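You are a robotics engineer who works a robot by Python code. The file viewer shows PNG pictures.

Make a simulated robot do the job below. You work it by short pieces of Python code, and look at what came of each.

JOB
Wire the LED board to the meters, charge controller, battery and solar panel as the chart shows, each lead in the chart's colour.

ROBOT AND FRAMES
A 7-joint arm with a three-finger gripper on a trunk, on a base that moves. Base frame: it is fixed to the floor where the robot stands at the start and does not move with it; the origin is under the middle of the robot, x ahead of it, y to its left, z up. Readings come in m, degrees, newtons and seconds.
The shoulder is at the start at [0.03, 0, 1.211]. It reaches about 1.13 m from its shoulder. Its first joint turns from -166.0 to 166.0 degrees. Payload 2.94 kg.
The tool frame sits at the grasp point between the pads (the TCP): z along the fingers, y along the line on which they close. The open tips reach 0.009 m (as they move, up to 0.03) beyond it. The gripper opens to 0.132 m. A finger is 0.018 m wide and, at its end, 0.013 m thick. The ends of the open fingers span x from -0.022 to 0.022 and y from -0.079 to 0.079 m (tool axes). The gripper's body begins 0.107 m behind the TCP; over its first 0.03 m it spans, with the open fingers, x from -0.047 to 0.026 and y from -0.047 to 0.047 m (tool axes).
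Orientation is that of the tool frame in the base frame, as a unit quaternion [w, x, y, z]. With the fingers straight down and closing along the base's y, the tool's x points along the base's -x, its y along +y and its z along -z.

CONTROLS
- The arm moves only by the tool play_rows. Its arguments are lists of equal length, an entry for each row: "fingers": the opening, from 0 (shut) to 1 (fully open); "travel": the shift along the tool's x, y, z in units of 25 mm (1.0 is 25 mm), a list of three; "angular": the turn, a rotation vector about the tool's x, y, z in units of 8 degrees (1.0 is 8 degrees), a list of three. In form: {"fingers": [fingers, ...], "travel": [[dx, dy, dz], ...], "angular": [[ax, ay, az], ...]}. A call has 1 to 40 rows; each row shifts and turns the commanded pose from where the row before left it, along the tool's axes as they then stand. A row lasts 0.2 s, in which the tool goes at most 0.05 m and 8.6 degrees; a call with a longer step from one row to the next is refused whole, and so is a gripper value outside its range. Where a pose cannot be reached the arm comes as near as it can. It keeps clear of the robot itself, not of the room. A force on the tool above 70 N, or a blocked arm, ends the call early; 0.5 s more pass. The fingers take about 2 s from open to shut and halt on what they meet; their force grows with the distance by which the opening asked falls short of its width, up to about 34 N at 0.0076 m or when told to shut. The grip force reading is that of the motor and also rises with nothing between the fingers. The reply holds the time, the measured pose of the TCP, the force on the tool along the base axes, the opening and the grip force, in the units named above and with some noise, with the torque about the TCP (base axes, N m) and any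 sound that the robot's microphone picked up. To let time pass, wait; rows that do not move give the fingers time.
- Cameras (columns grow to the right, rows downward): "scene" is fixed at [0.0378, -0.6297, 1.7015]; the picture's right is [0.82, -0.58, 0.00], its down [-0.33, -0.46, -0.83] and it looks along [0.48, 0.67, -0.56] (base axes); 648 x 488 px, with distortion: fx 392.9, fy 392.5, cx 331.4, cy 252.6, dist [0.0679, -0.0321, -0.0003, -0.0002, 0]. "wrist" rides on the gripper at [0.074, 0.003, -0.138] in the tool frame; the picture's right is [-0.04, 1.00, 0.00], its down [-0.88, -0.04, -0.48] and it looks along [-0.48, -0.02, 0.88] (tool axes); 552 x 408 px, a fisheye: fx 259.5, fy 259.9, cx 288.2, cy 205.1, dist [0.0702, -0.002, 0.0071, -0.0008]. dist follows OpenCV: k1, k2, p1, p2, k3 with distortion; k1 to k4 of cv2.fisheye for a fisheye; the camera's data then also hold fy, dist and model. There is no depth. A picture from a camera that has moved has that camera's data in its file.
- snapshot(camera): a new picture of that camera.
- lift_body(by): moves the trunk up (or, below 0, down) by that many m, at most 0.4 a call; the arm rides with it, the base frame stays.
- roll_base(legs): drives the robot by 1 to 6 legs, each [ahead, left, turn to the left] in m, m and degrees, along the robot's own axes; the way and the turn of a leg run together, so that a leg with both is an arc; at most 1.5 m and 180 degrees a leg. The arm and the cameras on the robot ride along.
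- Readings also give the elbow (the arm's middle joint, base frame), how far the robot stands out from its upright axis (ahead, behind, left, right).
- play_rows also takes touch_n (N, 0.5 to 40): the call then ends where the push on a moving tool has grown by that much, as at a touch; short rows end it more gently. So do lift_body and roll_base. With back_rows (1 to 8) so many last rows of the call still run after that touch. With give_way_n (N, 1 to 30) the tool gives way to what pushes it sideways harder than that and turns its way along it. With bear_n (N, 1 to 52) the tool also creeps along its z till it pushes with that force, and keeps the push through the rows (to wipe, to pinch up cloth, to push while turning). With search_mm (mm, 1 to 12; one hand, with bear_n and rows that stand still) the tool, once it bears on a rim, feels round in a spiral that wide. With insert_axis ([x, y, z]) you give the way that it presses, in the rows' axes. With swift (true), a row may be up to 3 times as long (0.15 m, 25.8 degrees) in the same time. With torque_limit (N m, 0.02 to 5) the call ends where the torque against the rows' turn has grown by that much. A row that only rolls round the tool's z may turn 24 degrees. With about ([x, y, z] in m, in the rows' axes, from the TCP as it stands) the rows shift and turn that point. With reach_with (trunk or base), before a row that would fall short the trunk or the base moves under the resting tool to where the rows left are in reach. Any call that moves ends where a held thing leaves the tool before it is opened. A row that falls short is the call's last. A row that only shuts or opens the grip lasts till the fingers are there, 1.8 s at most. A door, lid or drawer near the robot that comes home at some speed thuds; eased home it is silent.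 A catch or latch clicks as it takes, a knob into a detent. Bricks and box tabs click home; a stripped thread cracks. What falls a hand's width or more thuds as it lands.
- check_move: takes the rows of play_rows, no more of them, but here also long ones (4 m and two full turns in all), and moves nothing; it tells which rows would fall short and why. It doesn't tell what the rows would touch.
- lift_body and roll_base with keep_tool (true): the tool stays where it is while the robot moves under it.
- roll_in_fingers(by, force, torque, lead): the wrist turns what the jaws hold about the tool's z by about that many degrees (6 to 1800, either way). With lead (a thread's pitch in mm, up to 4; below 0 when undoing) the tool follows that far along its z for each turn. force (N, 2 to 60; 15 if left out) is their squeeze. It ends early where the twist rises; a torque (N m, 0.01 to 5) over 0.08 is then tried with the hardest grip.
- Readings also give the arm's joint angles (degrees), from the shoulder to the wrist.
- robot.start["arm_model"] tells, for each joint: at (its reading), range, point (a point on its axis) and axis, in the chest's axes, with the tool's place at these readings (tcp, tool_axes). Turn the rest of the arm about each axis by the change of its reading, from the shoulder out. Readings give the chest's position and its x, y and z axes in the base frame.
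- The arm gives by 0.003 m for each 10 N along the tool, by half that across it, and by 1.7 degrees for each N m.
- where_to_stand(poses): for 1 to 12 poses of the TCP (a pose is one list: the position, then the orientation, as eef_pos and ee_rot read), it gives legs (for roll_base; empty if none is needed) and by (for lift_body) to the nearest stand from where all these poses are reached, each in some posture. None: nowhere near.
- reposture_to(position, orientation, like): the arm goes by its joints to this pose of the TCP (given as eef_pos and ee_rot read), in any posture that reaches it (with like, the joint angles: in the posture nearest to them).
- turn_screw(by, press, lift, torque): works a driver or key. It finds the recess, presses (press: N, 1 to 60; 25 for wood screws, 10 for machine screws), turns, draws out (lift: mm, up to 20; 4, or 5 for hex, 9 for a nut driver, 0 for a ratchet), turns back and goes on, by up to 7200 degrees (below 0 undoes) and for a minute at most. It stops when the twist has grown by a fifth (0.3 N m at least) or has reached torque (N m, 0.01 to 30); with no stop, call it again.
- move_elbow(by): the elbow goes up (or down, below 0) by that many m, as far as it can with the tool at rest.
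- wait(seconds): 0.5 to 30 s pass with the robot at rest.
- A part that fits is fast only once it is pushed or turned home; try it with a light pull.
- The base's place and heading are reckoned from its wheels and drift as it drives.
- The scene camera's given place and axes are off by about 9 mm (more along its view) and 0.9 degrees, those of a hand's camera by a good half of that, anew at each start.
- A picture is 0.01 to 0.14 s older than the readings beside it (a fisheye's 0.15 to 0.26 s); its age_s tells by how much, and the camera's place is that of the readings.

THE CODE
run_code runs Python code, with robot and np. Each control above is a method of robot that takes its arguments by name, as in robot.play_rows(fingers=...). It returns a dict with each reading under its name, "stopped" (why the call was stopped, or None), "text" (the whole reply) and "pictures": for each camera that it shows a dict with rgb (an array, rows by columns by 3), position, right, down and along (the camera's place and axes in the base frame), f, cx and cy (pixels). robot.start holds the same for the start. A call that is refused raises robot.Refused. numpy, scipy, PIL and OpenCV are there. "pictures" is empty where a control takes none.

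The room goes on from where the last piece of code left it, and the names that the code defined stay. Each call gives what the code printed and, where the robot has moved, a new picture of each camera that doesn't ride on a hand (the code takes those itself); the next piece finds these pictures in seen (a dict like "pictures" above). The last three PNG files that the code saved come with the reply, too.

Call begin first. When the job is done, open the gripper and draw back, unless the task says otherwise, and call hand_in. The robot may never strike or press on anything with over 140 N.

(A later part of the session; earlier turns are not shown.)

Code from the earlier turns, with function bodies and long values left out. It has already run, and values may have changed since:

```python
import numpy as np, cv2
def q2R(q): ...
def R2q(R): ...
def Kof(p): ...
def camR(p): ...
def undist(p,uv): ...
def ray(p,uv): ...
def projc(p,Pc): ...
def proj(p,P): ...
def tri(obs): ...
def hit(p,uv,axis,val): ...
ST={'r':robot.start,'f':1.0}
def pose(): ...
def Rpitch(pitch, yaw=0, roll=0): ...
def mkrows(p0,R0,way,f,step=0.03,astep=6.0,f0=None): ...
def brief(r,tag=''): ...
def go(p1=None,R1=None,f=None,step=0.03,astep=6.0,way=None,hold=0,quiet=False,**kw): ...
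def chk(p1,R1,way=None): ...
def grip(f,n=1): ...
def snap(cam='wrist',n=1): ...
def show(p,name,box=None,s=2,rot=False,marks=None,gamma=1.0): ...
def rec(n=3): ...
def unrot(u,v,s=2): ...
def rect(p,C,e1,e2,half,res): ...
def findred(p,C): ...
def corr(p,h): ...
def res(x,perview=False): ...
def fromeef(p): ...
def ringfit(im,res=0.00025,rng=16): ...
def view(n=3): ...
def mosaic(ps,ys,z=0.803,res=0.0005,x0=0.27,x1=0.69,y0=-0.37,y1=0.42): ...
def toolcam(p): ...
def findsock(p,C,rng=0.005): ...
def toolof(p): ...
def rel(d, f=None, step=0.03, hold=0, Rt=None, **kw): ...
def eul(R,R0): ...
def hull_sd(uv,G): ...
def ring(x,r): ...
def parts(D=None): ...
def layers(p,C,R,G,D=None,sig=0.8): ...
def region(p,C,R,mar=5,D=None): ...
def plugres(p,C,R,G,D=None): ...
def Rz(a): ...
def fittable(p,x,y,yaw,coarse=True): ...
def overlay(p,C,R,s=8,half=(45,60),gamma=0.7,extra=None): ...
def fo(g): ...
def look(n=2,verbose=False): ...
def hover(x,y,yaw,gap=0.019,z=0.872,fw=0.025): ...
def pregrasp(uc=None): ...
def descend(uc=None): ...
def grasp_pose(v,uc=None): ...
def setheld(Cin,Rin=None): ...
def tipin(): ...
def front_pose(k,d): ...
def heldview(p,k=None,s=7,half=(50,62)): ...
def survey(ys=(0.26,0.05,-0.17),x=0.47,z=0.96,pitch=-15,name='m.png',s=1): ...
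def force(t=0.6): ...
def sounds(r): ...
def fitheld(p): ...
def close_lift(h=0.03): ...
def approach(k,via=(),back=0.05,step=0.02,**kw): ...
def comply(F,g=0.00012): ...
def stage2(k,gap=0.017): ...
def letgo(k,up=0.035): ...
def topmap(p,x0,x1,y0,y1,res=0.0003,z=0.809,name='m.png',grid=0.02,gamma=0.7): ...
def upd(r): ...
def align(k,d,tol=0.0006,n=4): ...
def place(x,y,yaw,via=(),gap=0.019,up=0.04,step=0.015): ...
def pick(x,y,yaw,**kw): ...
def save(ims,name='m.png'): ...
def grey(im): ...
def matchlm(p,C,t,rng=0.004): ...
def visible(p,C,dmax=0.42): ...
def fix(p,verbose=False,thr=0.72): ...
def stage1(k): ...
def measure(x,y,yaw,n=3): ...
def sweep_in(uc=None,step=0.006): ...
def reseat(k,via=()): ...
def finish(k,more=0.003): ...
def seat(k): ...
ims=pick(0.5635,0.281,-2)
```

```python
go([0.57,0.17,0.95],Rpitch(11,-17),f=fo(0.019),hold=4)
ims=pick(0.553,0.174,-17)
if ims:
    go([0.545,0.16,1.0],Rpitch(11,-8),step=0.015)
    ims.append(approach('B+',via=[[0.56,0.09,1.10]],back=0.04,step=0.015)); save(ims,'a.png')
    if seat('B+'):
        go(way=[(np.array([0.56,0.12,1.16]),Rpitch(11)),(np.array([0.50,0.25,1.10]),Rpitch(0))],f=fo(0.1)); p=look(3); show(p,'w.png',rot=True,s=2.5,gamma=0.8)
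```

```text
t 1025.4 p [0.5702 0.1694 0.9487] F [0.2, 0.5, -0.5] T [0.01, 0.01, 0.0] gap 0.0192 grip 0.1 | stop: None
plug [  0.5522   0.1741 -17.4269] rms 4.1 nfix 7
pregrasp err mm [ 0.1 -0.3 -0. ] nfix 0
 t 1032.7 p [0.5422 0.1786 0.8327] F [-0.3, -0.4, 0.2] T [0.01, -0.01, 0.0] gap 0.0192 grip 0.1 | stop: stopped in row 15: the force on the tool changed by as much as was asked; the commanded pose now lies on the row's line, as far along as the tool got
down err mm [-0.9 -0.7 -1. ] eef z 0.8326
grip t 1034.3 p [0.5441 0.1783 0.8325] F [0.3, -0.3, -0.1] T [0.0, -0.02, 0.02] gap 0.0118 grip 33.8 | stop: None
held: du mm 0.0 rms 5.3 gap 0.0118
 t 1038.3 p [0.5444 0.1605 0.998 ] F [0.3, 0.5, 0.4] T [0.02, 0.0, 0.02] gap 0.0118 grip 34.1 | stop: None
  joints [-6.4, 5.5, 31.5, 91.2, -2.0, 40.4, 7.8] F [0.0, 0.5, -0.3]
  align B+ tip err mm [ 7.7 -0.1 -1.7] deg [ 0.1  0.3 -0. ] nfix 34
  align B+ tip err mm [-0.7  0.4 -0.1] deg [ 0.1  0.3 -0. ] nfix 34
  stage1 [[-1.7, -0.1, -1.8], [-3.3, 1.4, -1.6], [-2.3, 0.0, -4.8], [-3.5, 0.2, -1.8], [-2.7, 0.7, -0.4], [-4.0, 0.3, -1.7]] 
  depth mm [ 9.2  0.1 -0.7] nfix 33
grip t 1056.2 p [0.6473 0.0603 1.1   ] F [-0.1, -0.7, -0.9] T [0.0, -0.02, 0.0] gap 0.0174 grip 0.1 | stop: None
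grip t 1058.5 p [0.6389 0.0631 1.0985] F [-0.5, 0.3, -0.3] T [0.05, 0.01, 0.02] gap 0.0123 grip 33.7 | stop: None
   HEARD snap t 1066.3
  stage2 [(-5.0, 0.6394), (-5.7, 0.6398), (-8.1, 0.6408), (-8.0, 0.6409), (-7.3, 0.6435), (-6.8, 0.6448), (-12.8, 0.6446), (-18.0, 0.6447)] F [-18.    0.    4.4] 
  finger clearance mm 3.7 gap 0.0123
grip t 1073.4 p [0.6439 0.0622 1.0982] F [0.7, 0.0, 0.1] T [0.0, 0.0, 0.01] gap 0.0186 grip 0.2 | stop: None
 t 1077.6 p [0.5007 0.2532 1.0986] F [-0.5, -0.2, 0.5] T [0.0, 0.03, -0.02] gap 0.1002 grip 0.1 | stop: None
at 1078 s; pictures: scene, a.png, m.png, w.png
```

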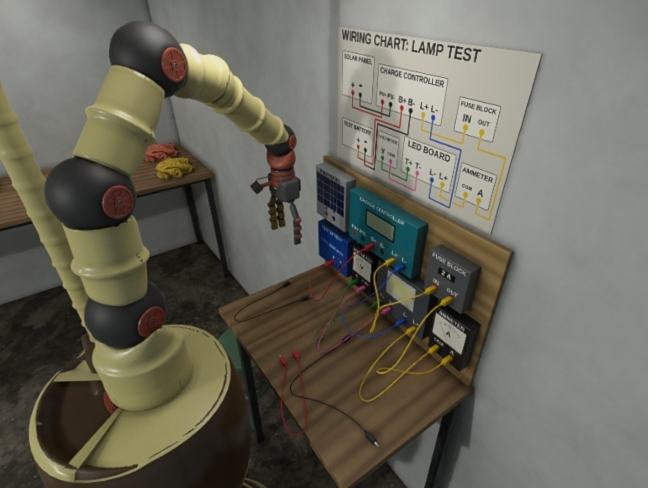

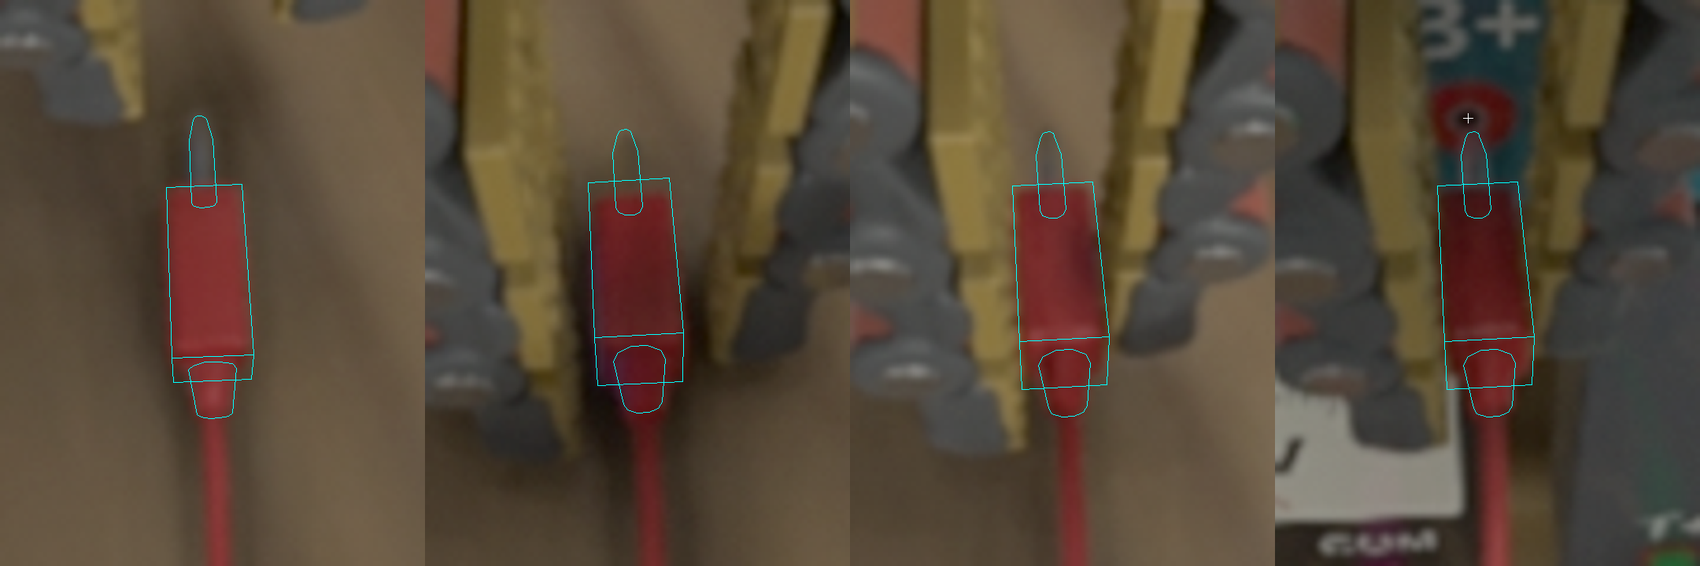

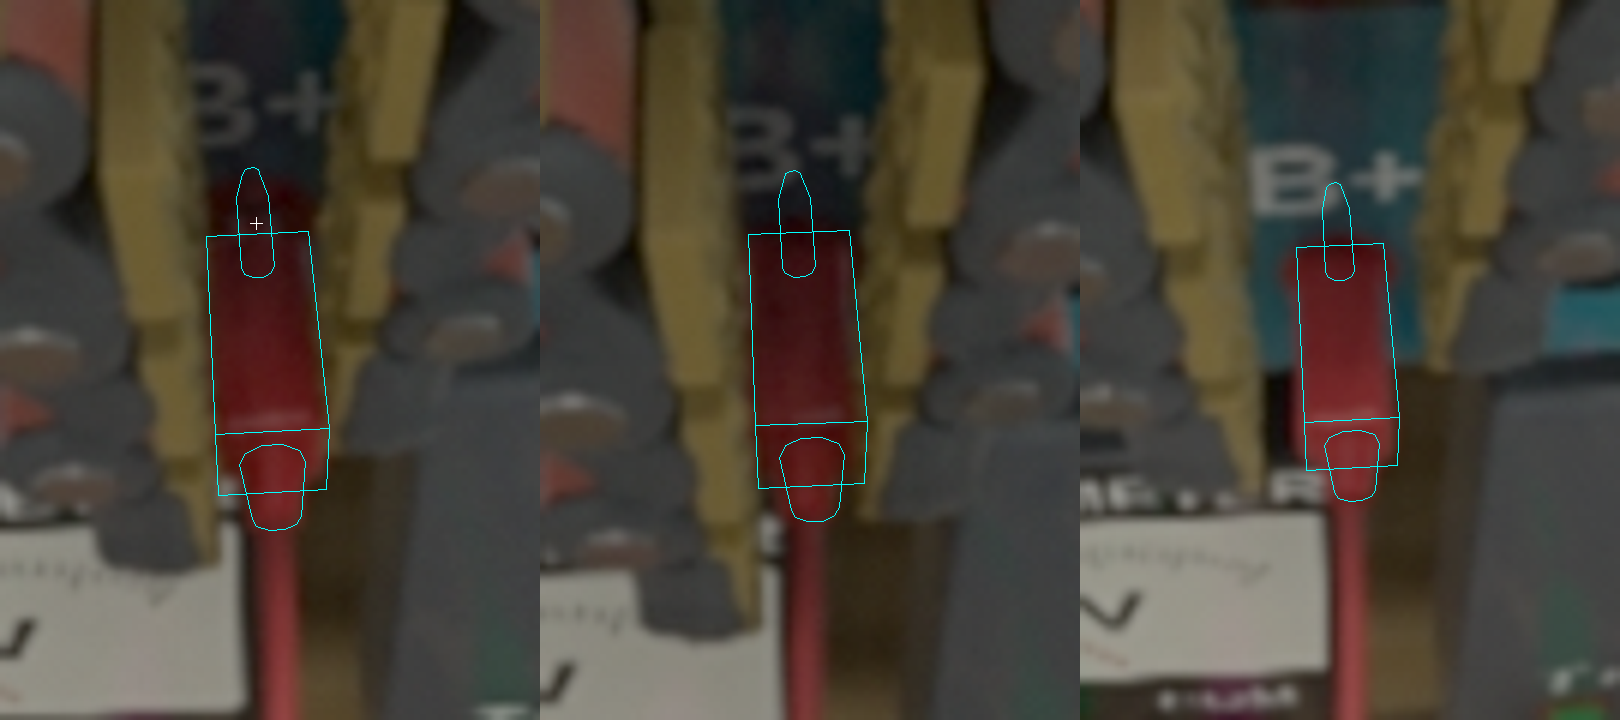

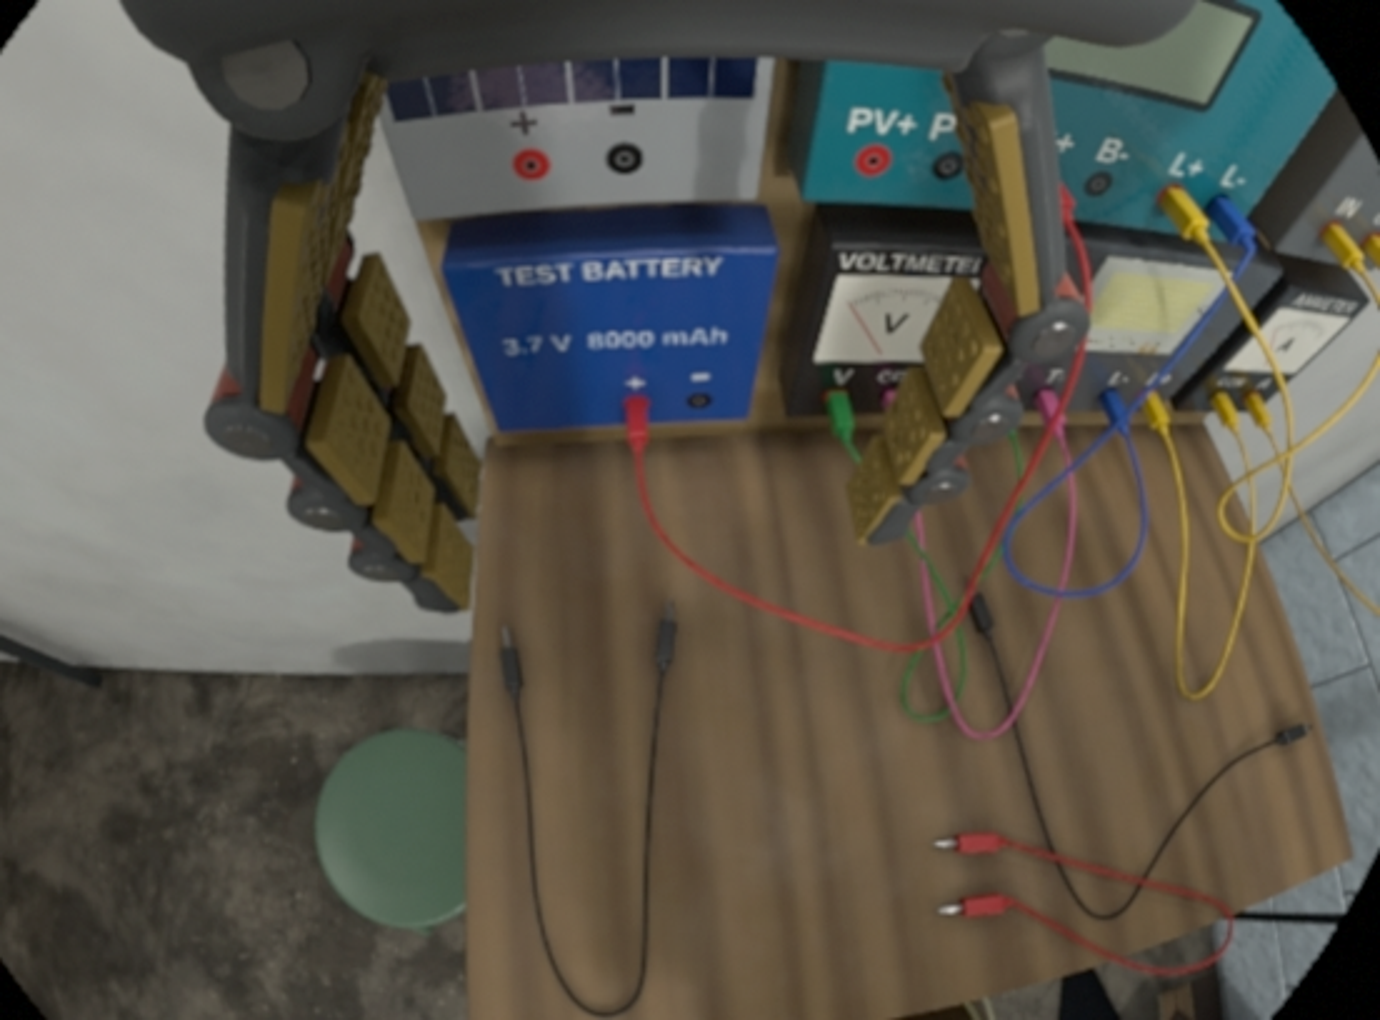

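```python
go([0.50,0.29,0.95],Rpitch(11,-9),f=fo(0.019),hold=4,quiet=True)
go([0.515,0.295,0.875],Rpitch(11,-9),hold=1)
a=measure(0.549,0.243,-9); b=sweep_in(); v=ST['plug']; c=measure(*v); save([a,b,c]); show(ST['pv'],'w.png',rot=True,gamma=0.8)
```

```text
t 1081.3 p [0.5156 0.2948 0.8744] F [0.0, 0.2, 0.4] T [0.02, -0.01, -0.02] gap 0.0188 grip 0.0 | stop: None
plug [  0.5448   0.2451 -10.8136] rms 9.1 nfix 4
F [0.0, -0.5, -0.4] pregrasp err mm [-2.3  0.4  1.9] nfix 1
plug [  0.5474   0.2436 -10.7317] rms 5.0 nfix 1
at 1086 s; pictures: scene, m.png, w.png
```

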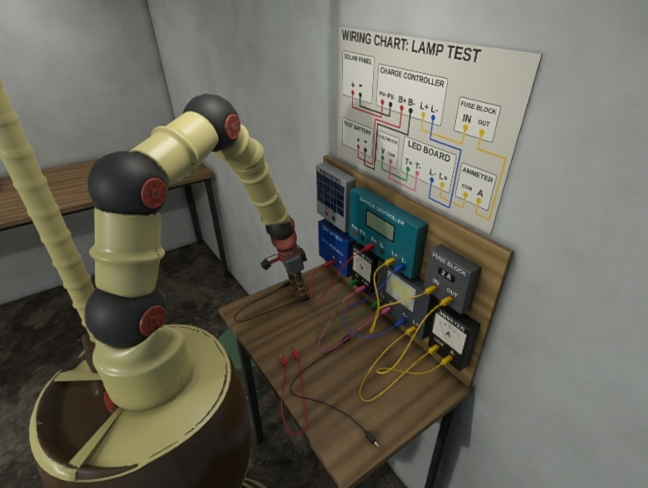

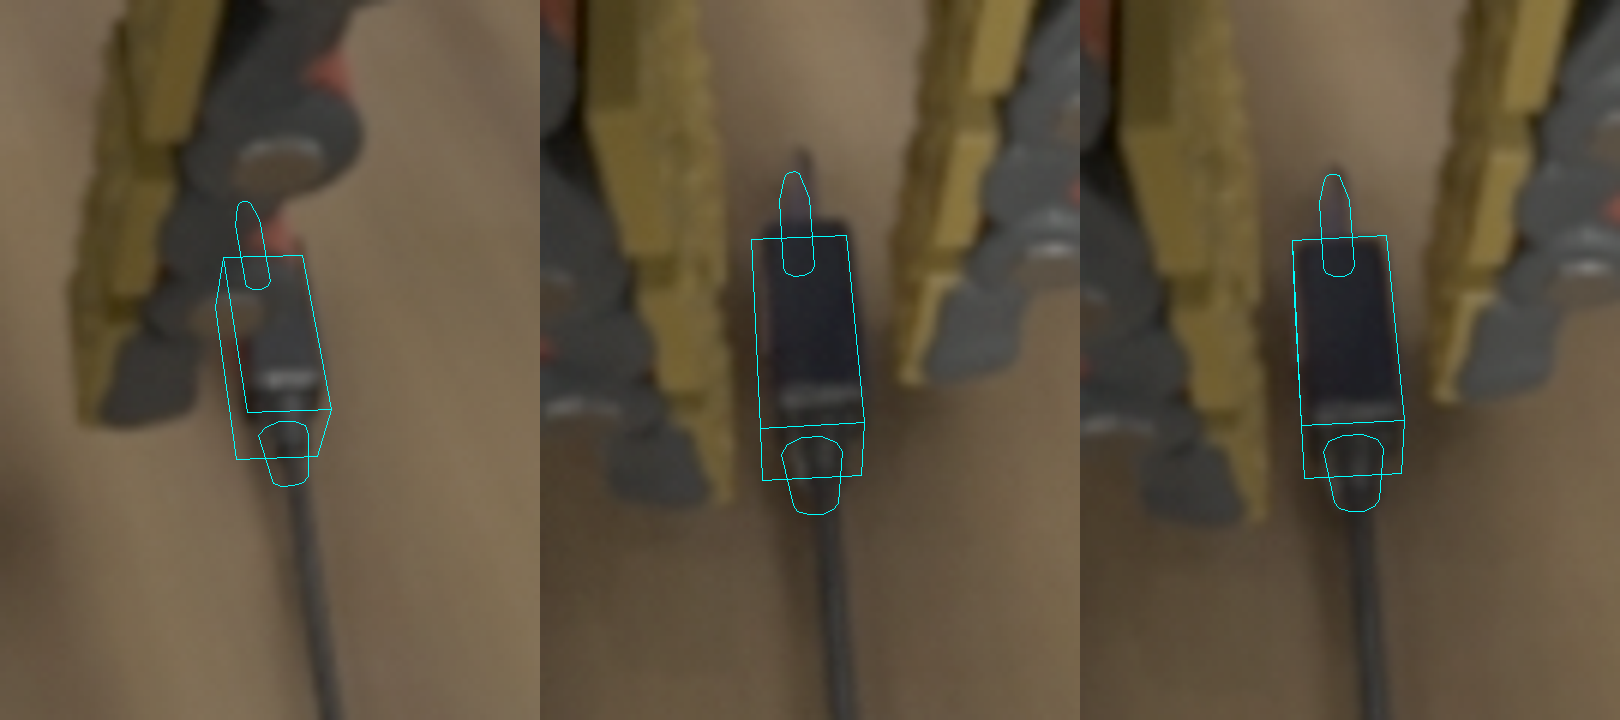

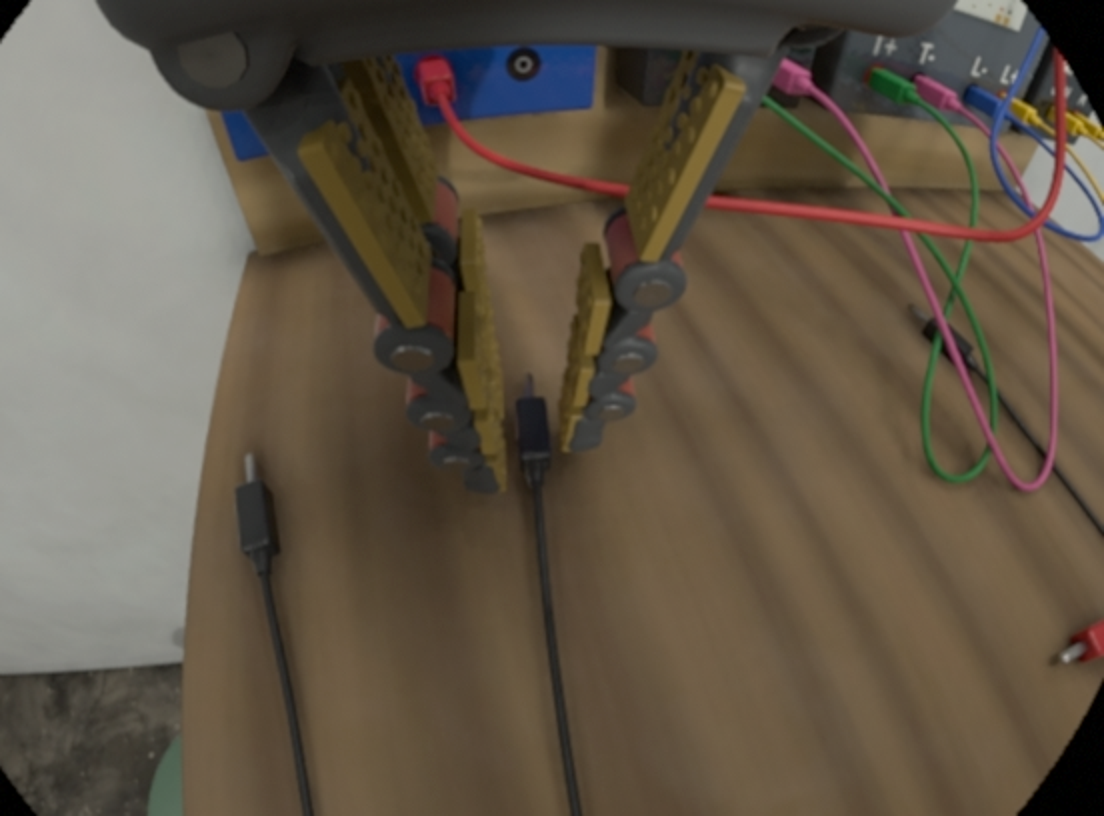

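```python
import inspect
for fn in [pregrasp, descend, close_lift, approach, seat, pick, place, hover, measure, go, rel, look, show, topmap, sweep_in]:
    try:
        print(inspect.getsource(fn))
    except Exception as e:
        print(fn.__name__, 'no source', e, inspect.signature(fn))
print(ST.keys(), ST['plug'])
show(snap('scene',3),'s.png',(215,230,495,480),5,gamma=0.7)
```

```text
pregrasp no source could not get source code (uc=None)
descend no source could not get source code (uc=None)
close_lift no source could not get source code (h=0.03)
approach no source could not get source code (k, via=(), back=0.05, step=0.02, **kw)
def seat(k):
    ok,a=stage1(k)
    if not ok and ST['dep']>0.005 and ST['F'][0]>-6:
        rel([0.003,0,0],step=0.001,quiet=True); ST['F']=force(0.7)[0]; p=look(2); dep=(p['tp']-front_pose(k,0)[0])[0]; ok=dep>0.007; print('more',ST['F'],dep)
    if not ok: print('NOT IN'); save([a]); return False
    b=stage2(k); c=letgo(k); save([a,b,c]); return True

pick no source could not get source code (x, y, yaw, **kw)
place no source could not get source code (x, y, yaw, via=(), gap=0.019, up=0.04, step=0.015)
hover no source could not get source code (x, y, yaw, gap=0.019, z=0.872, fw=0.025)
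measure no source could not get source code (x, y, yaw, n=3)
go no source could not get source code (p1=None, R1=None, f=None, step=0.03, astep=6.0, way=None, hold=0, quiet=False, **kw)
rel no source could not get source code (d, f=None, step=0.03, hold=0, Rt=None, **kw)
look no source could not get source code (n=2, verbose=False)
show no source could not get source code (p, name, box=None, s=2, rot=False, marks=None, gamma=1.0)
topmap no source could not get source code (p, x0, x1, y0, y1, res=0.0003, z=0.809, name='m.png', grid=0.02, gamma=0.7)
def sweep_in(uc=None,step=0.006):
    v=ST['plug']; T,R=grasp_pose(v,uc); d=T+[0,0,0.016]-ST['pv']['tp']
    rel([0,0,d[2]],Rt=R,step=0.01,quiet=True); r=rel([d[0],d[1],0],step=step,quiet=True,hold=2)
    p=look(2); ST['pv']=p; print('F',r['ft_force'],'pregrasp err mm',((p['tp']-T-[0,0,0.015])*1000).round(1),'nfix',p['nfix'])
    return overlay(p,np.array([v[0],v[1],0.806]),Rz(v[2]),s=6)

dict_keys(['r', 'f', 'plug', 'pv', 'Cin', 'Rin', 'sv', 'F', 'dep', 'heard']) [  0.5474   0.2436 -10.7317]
at 1086 s; pictures: s.png
```

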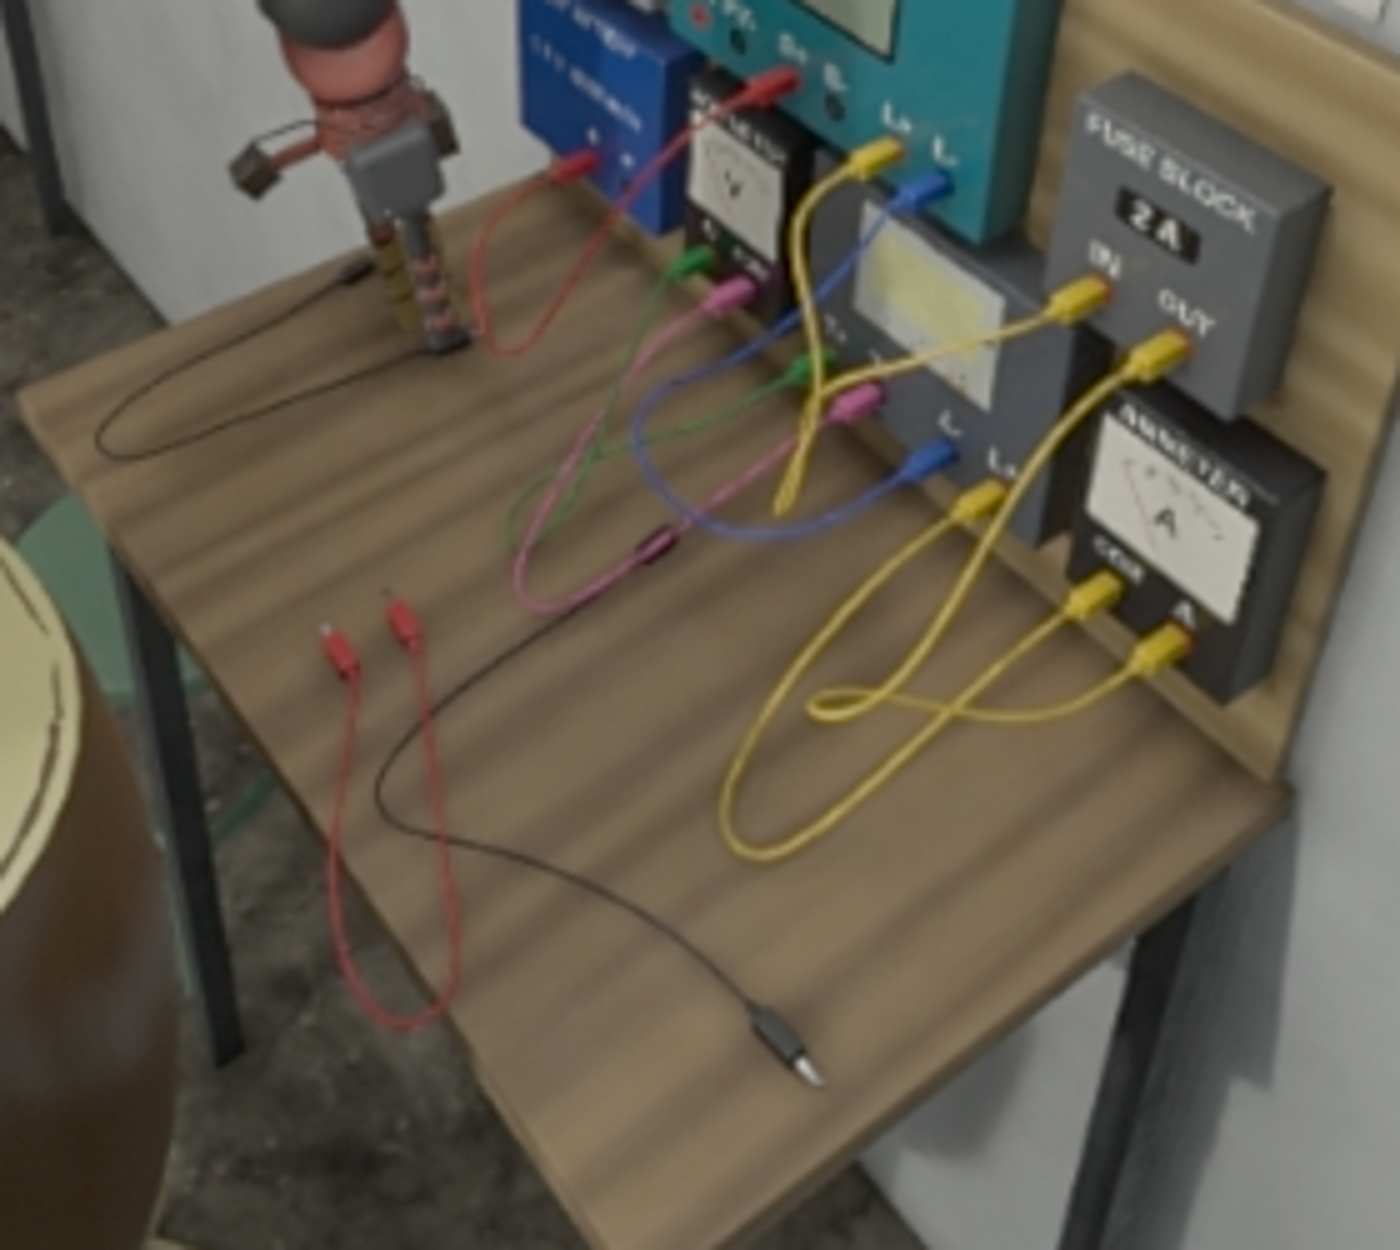

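```python
a=pregrasp(); b=descend(); print(ST['pv']['tp'])
if ST['pv']['tp'][2]<0.8348:
    c=close_lift(); save([a,b,c])
else:
    save([a,b])
```

```text
pregrasp err mm [-0.2 -0.8  0.3] nfix 1
 t 1091.0 p [0.5398 0.2464 0.8321] F [-0.1, 0.5, 0.5] T [-0.01, -0.04, -0.01] gap 0.0188 grip 0.2 | stop: stopped in row 15: the force on the tool changed by as much as was asked; the commanded pose now lies on the row's line, as far along as the tool got
down err mm [ 2.4 -1.3  0.6] eef z 0.8322
[0.5401 0.2455 0.8331]
grip t 1092.9 p [0.5393 0.2464 0.832 ] F [-0.8, 0.3, 0.1] T [0.01, 0.0, 0.02] gap 0.0121 grip 34.1 | stop: None
held: du mm 0.0 rms 5.2 gap 0.0121
at 1094 s; pictures: scene, m.png
```

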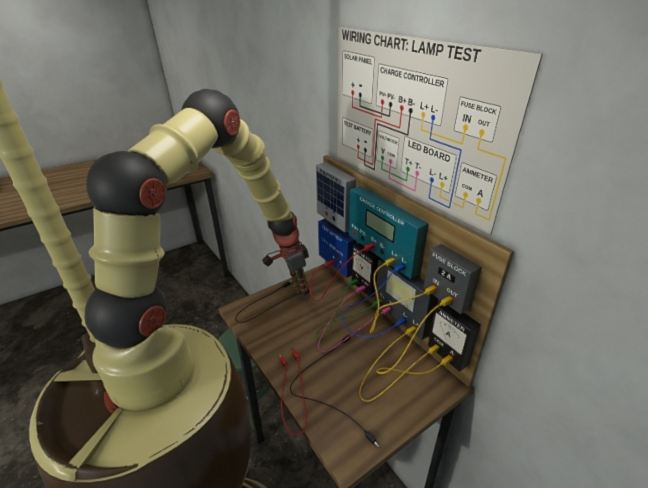

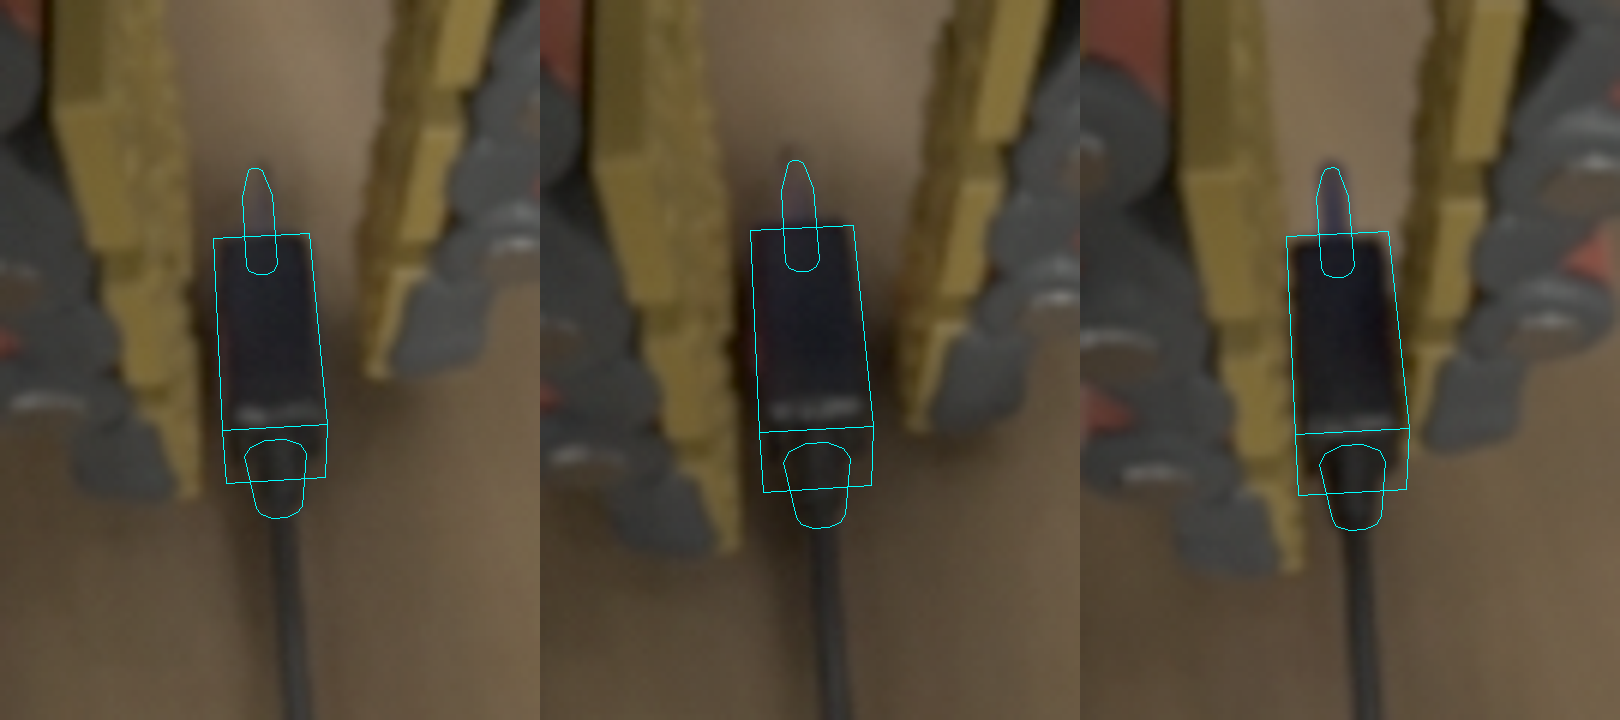

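```python
a=approach('bat-',via=[[0.517,0.262,0.885],[0.515,0.26,0.965],[0.60,0.2145,0.968],[0.618,0.2145,0.945]],back=0.01)
print(type(a))
s=snap('scene',2)
show(s,'s.png',(255,230,420,340),7,gamma=0.7)
try: save([a])
except Exception as e: print(e)
```

```text
joints [-21.8, 23.0, 36.2, 84.2, -9.5, 26.3, 30.0] F [0.1, 0.6, -0.4]
  align bat- tip err mm [ 6.6 -0.6 -0.3] deg [0.2 0.2 0. ] nfix 13
  align bat- tip err mm [0.  0.7 1. ] deg [0.2 0.2 0. ] nfix 13
  align bat- tip err mm [ 0.3 -0.1  0.1] deg [0.2 0.3 0. ] nfix 13
<class 'numpy.ndarray'>
at 1101 s; pictures: scene, s.png, m.png
```

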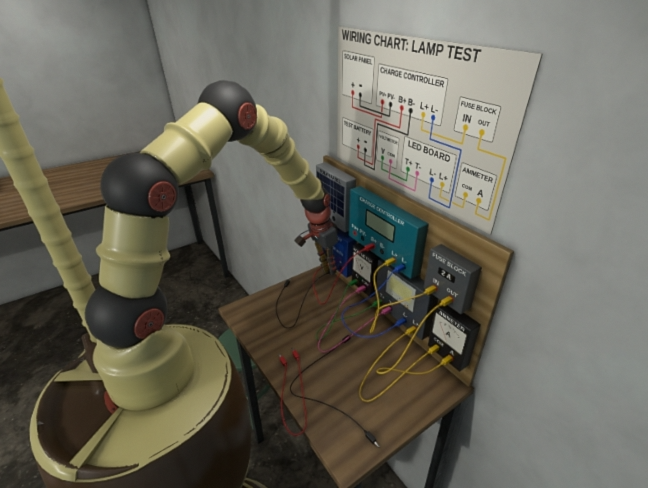

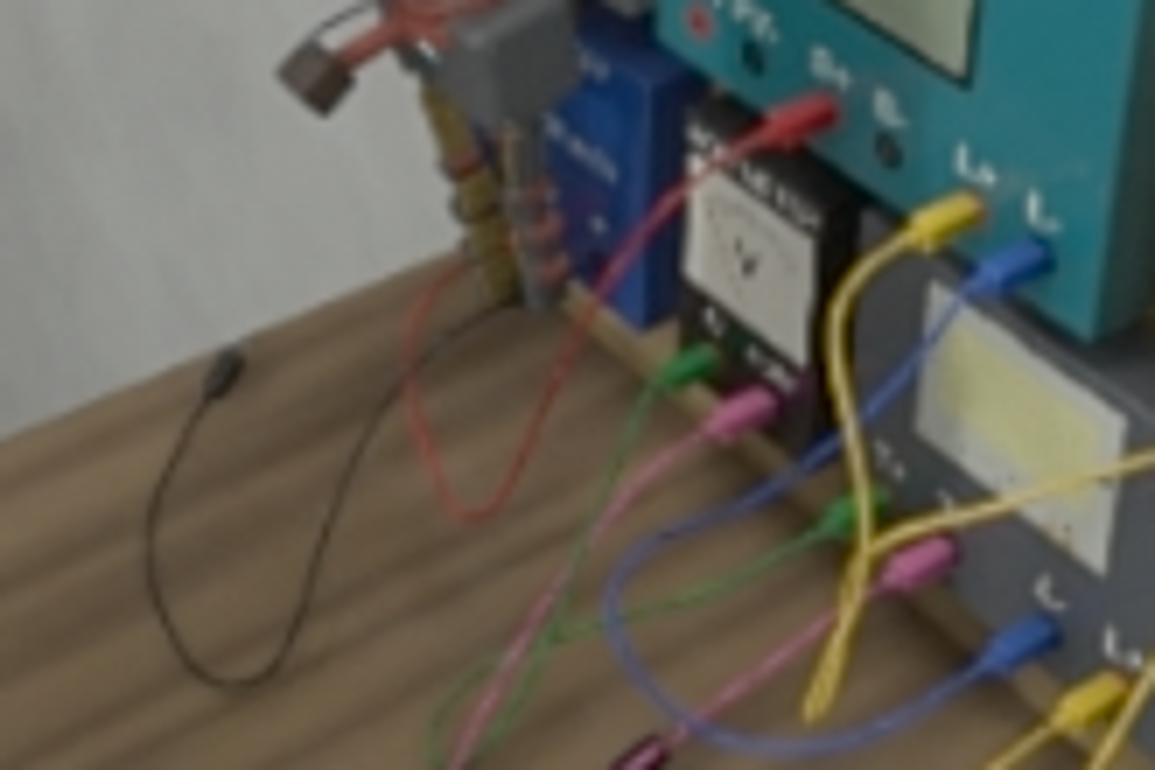

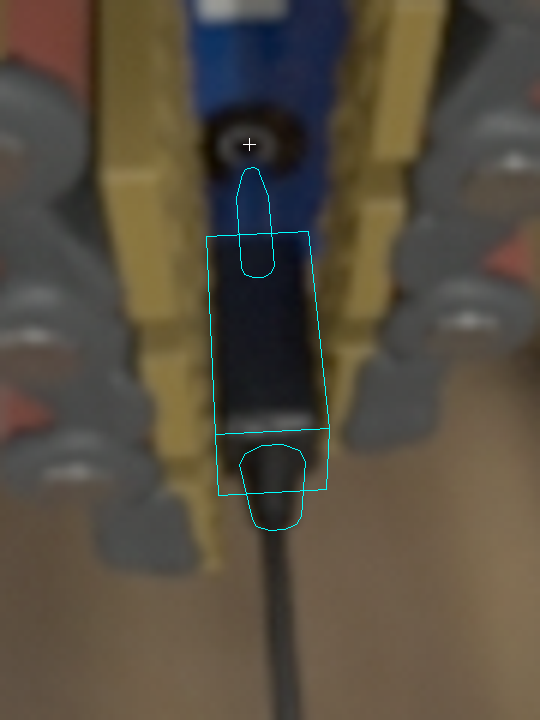

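```python
ok=seat('bat-'); print(ok)
s=snap('scene',2)
show(s,'s.png',(255,230,420,340),7,gamma=0.7)
```

```text
stage1 [[-0.2, -0.2, -0.6], [-2.6, 1.3, -1.9], [-1.5, -0.8, -2.5], [-1.4, 0.8, -0.6], [-2.4, 1.4, 0.0], [-4.3, -0.2, -0.5]] 
  depth mm [ 9.3  0.4 -1.4] nfix 15
grip t 1113.4 p [0.6482 0.2173 0.9257] F [0.1, -0.7, 0.6] T [0.01, 0.03, -0.02] gap 0.017 grip 0.0 | stop: None
grip t 1115.5 p [0.639  0.2178 0.9246] F [-0.5, 1.1, -0.9] T [0.02, 0.01, 0.07] gap 0.0118 grip 33.4 | stop: None
   HEARD snap t 1122.2
  stage2 [(-3.4, 0.6391), (-6.6, 0.6404), (-7.9, 0.6406), (-11.2, 0.6427), (-7.2, 0.6447), (-7.8, 0.6461), (-10.0, 0.6466), (-14.5, 0.6466), (-17.5, 0.6454)] F [-17.5  -0.2   5.4] 
  finger clearance mm 3.5 gap 0.0118
grip t 1130.7 p [0.646  0.2172 0.9244] F [-0.4, -0.6, 0.4] T [-0.01, -0.01, -0.02] gap 0.0189 grip 0.0 | stop: None
True
at 1132 s; pictures: scene, m.png, s.png
```

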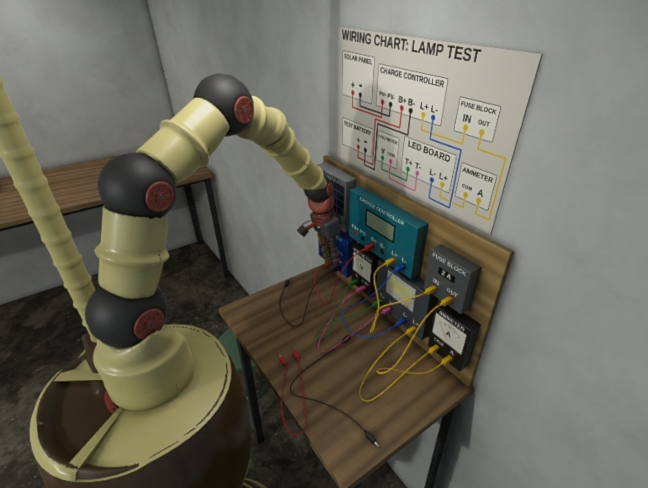

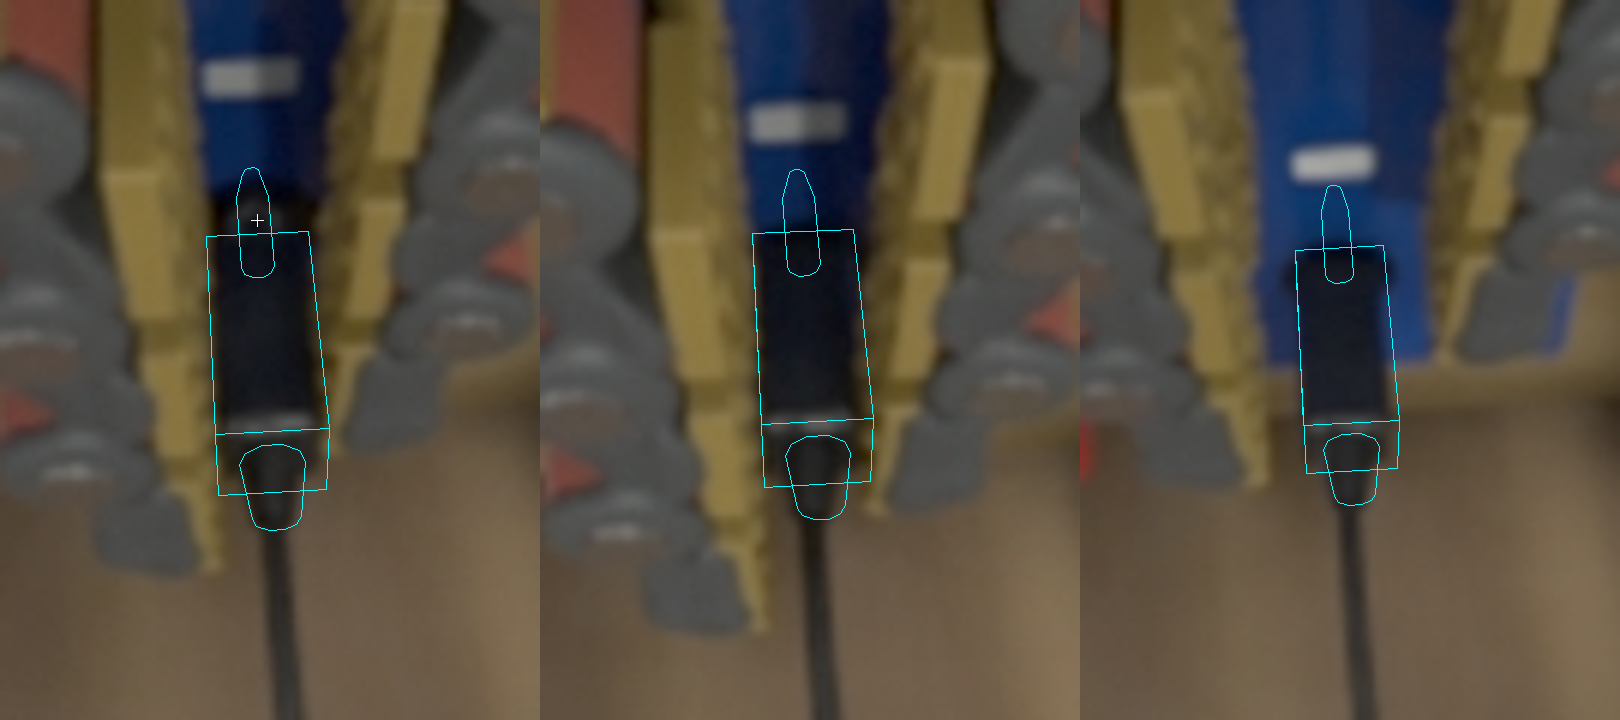

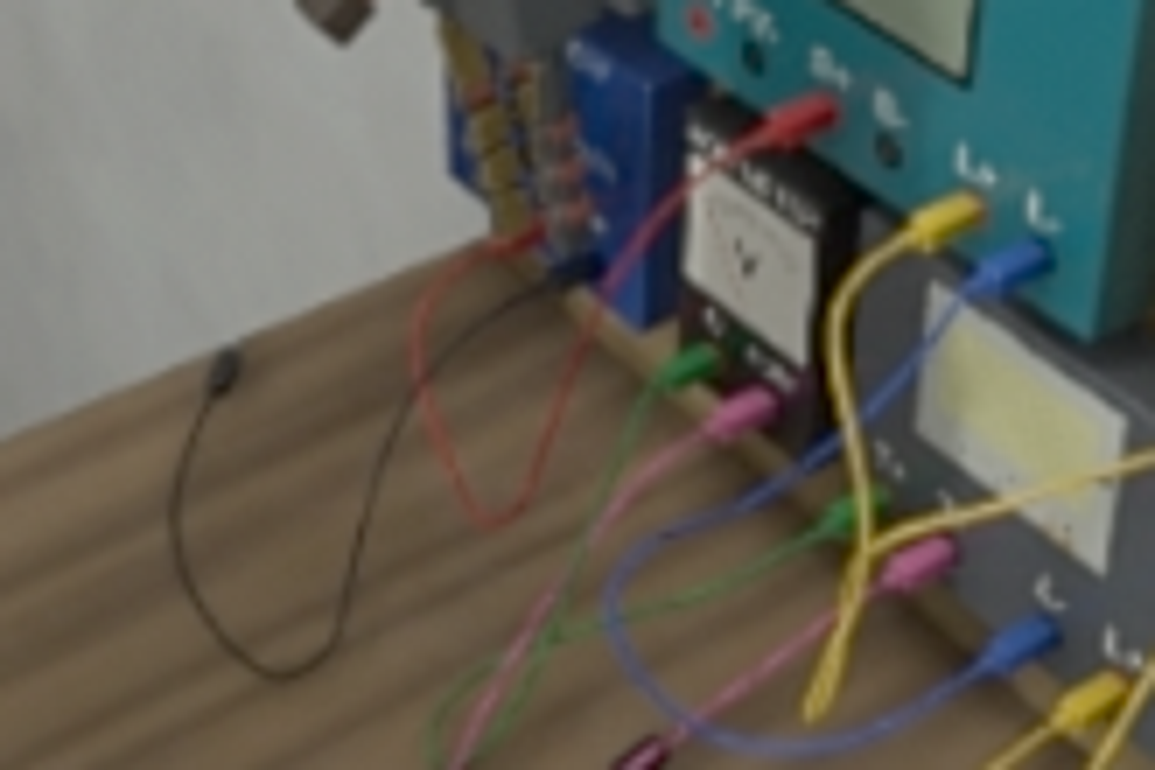

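```python
r=go([0.50,0.33,0.93],Rpitch(11,20),way=[([0.61,0.22,0.98],Rpitch(11,0)),([0.53,0.31,0.98],Rpitch(11,12))],hold=2)
p=look(3)
topmap(p,0.40,0.62,0.18,0.40,name='m.png')
show(p,'w.png',None,2,gamma=0.7)
```

```text
t 1134.7 p [0.5308 0.3113 0.9814] F [-0.3, 0.1, -0.2] T [-0.06, 0.04, 0.01] gap 0.0189 grip 0.1 | stop: None
map: x=0.6201-row*0.0003, y=0.4001-col*0.0003
at 1135 s; pictures: scene, m.png, w.png
```

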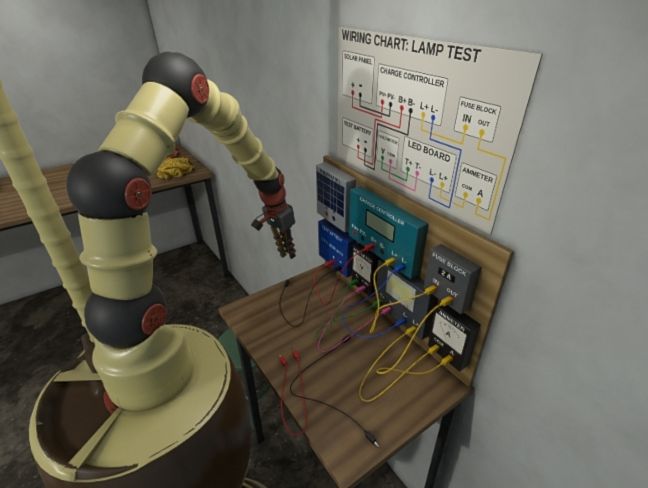

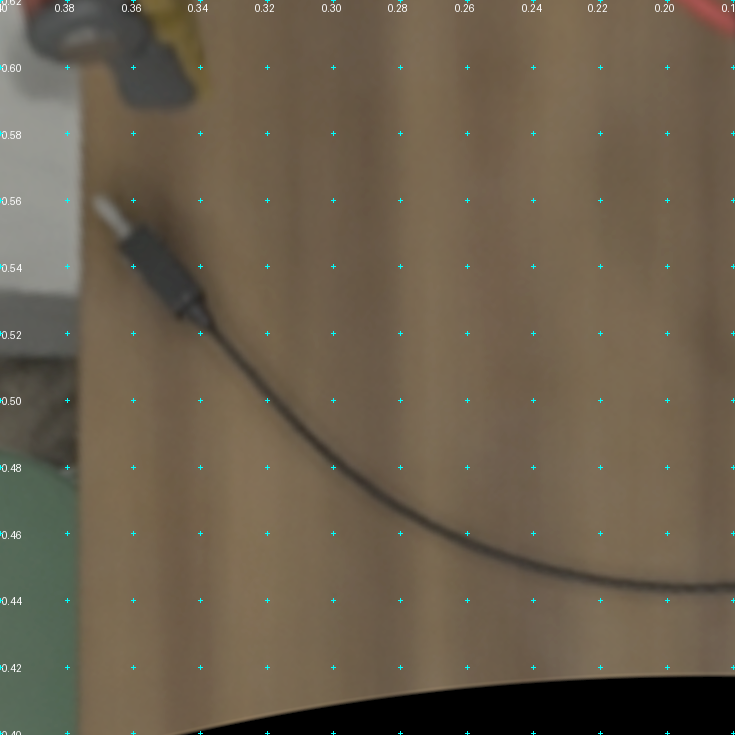

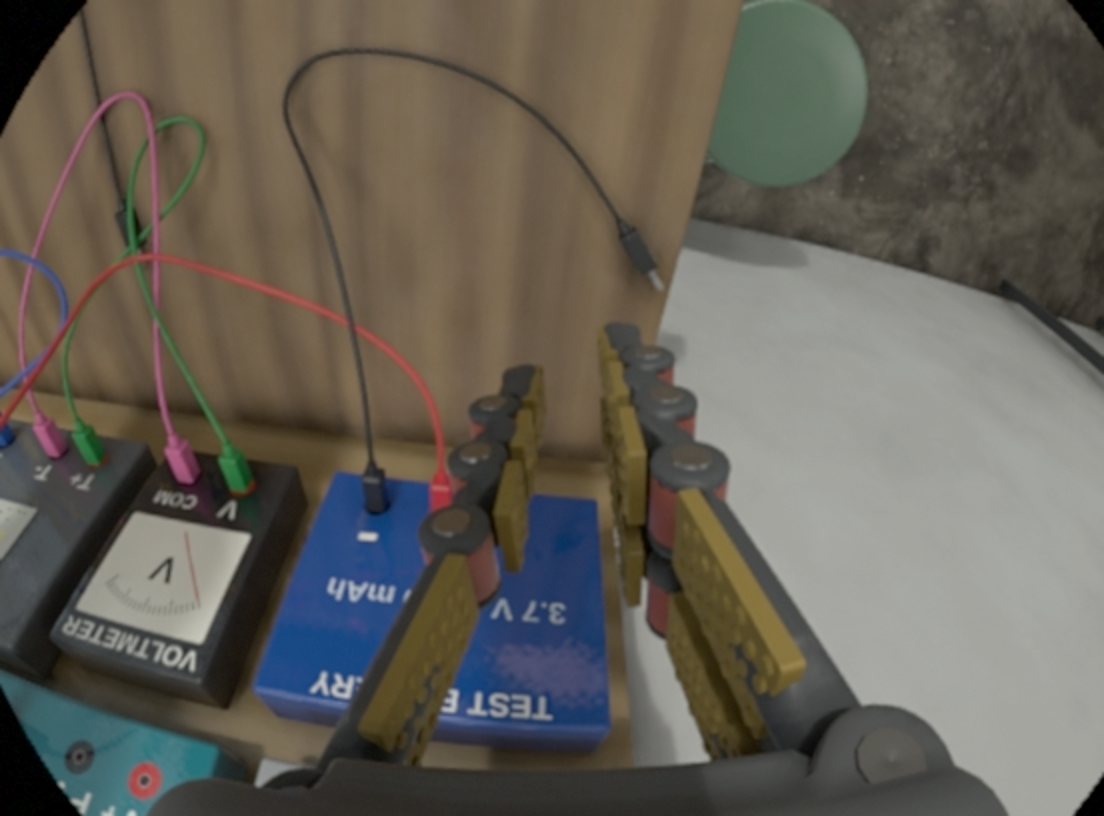

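```python
r=go([0.515,0.335,0.92],Rpitch(11,35))
ims=pick(0.539,0.352,39)
print(ST['plug'])
if ims is not None: save(ims)
```

```text
t 1137.1 p [0.5152 0.3358 0.9219] F [-0.2, 0.4, 0.1] T [0.0, 0.04, 0.01] gap 0.0189 grip 0.1 | stop: None
plug [ 0.5389  0.3519 41.8096] rms 6.1 nfix 4
pregrasp err mm [-0.6  1.2  0.1] nfix 1
 t 1144.2 p [0.5303 0.35   0.8329] F [0.2, -0.1, 0.1] T [-0.03, -0.01, -0.03] gap 0.0189 grip 0.2 | stop: stopped in row 16: the force on the tool changed by as much as was asked; the commanded pose now lies on the row's line, as far along as the tool got
down err mm [-0.7  1.9 -0. ] eef z 0.8326
grip t 1145.8 p [0.529  0.3507 0.8326] F [0.0, 0.5, -0.3] T [0.02, 0.03, -0.01] gap 0.0119 grip 33.8 | stop: None
held: du mm 0.0 rms 5.4 gap 0.0119
[ 0.5389  0.3519 41.8096]
at 1147 s; pictures: scene, m.png
```

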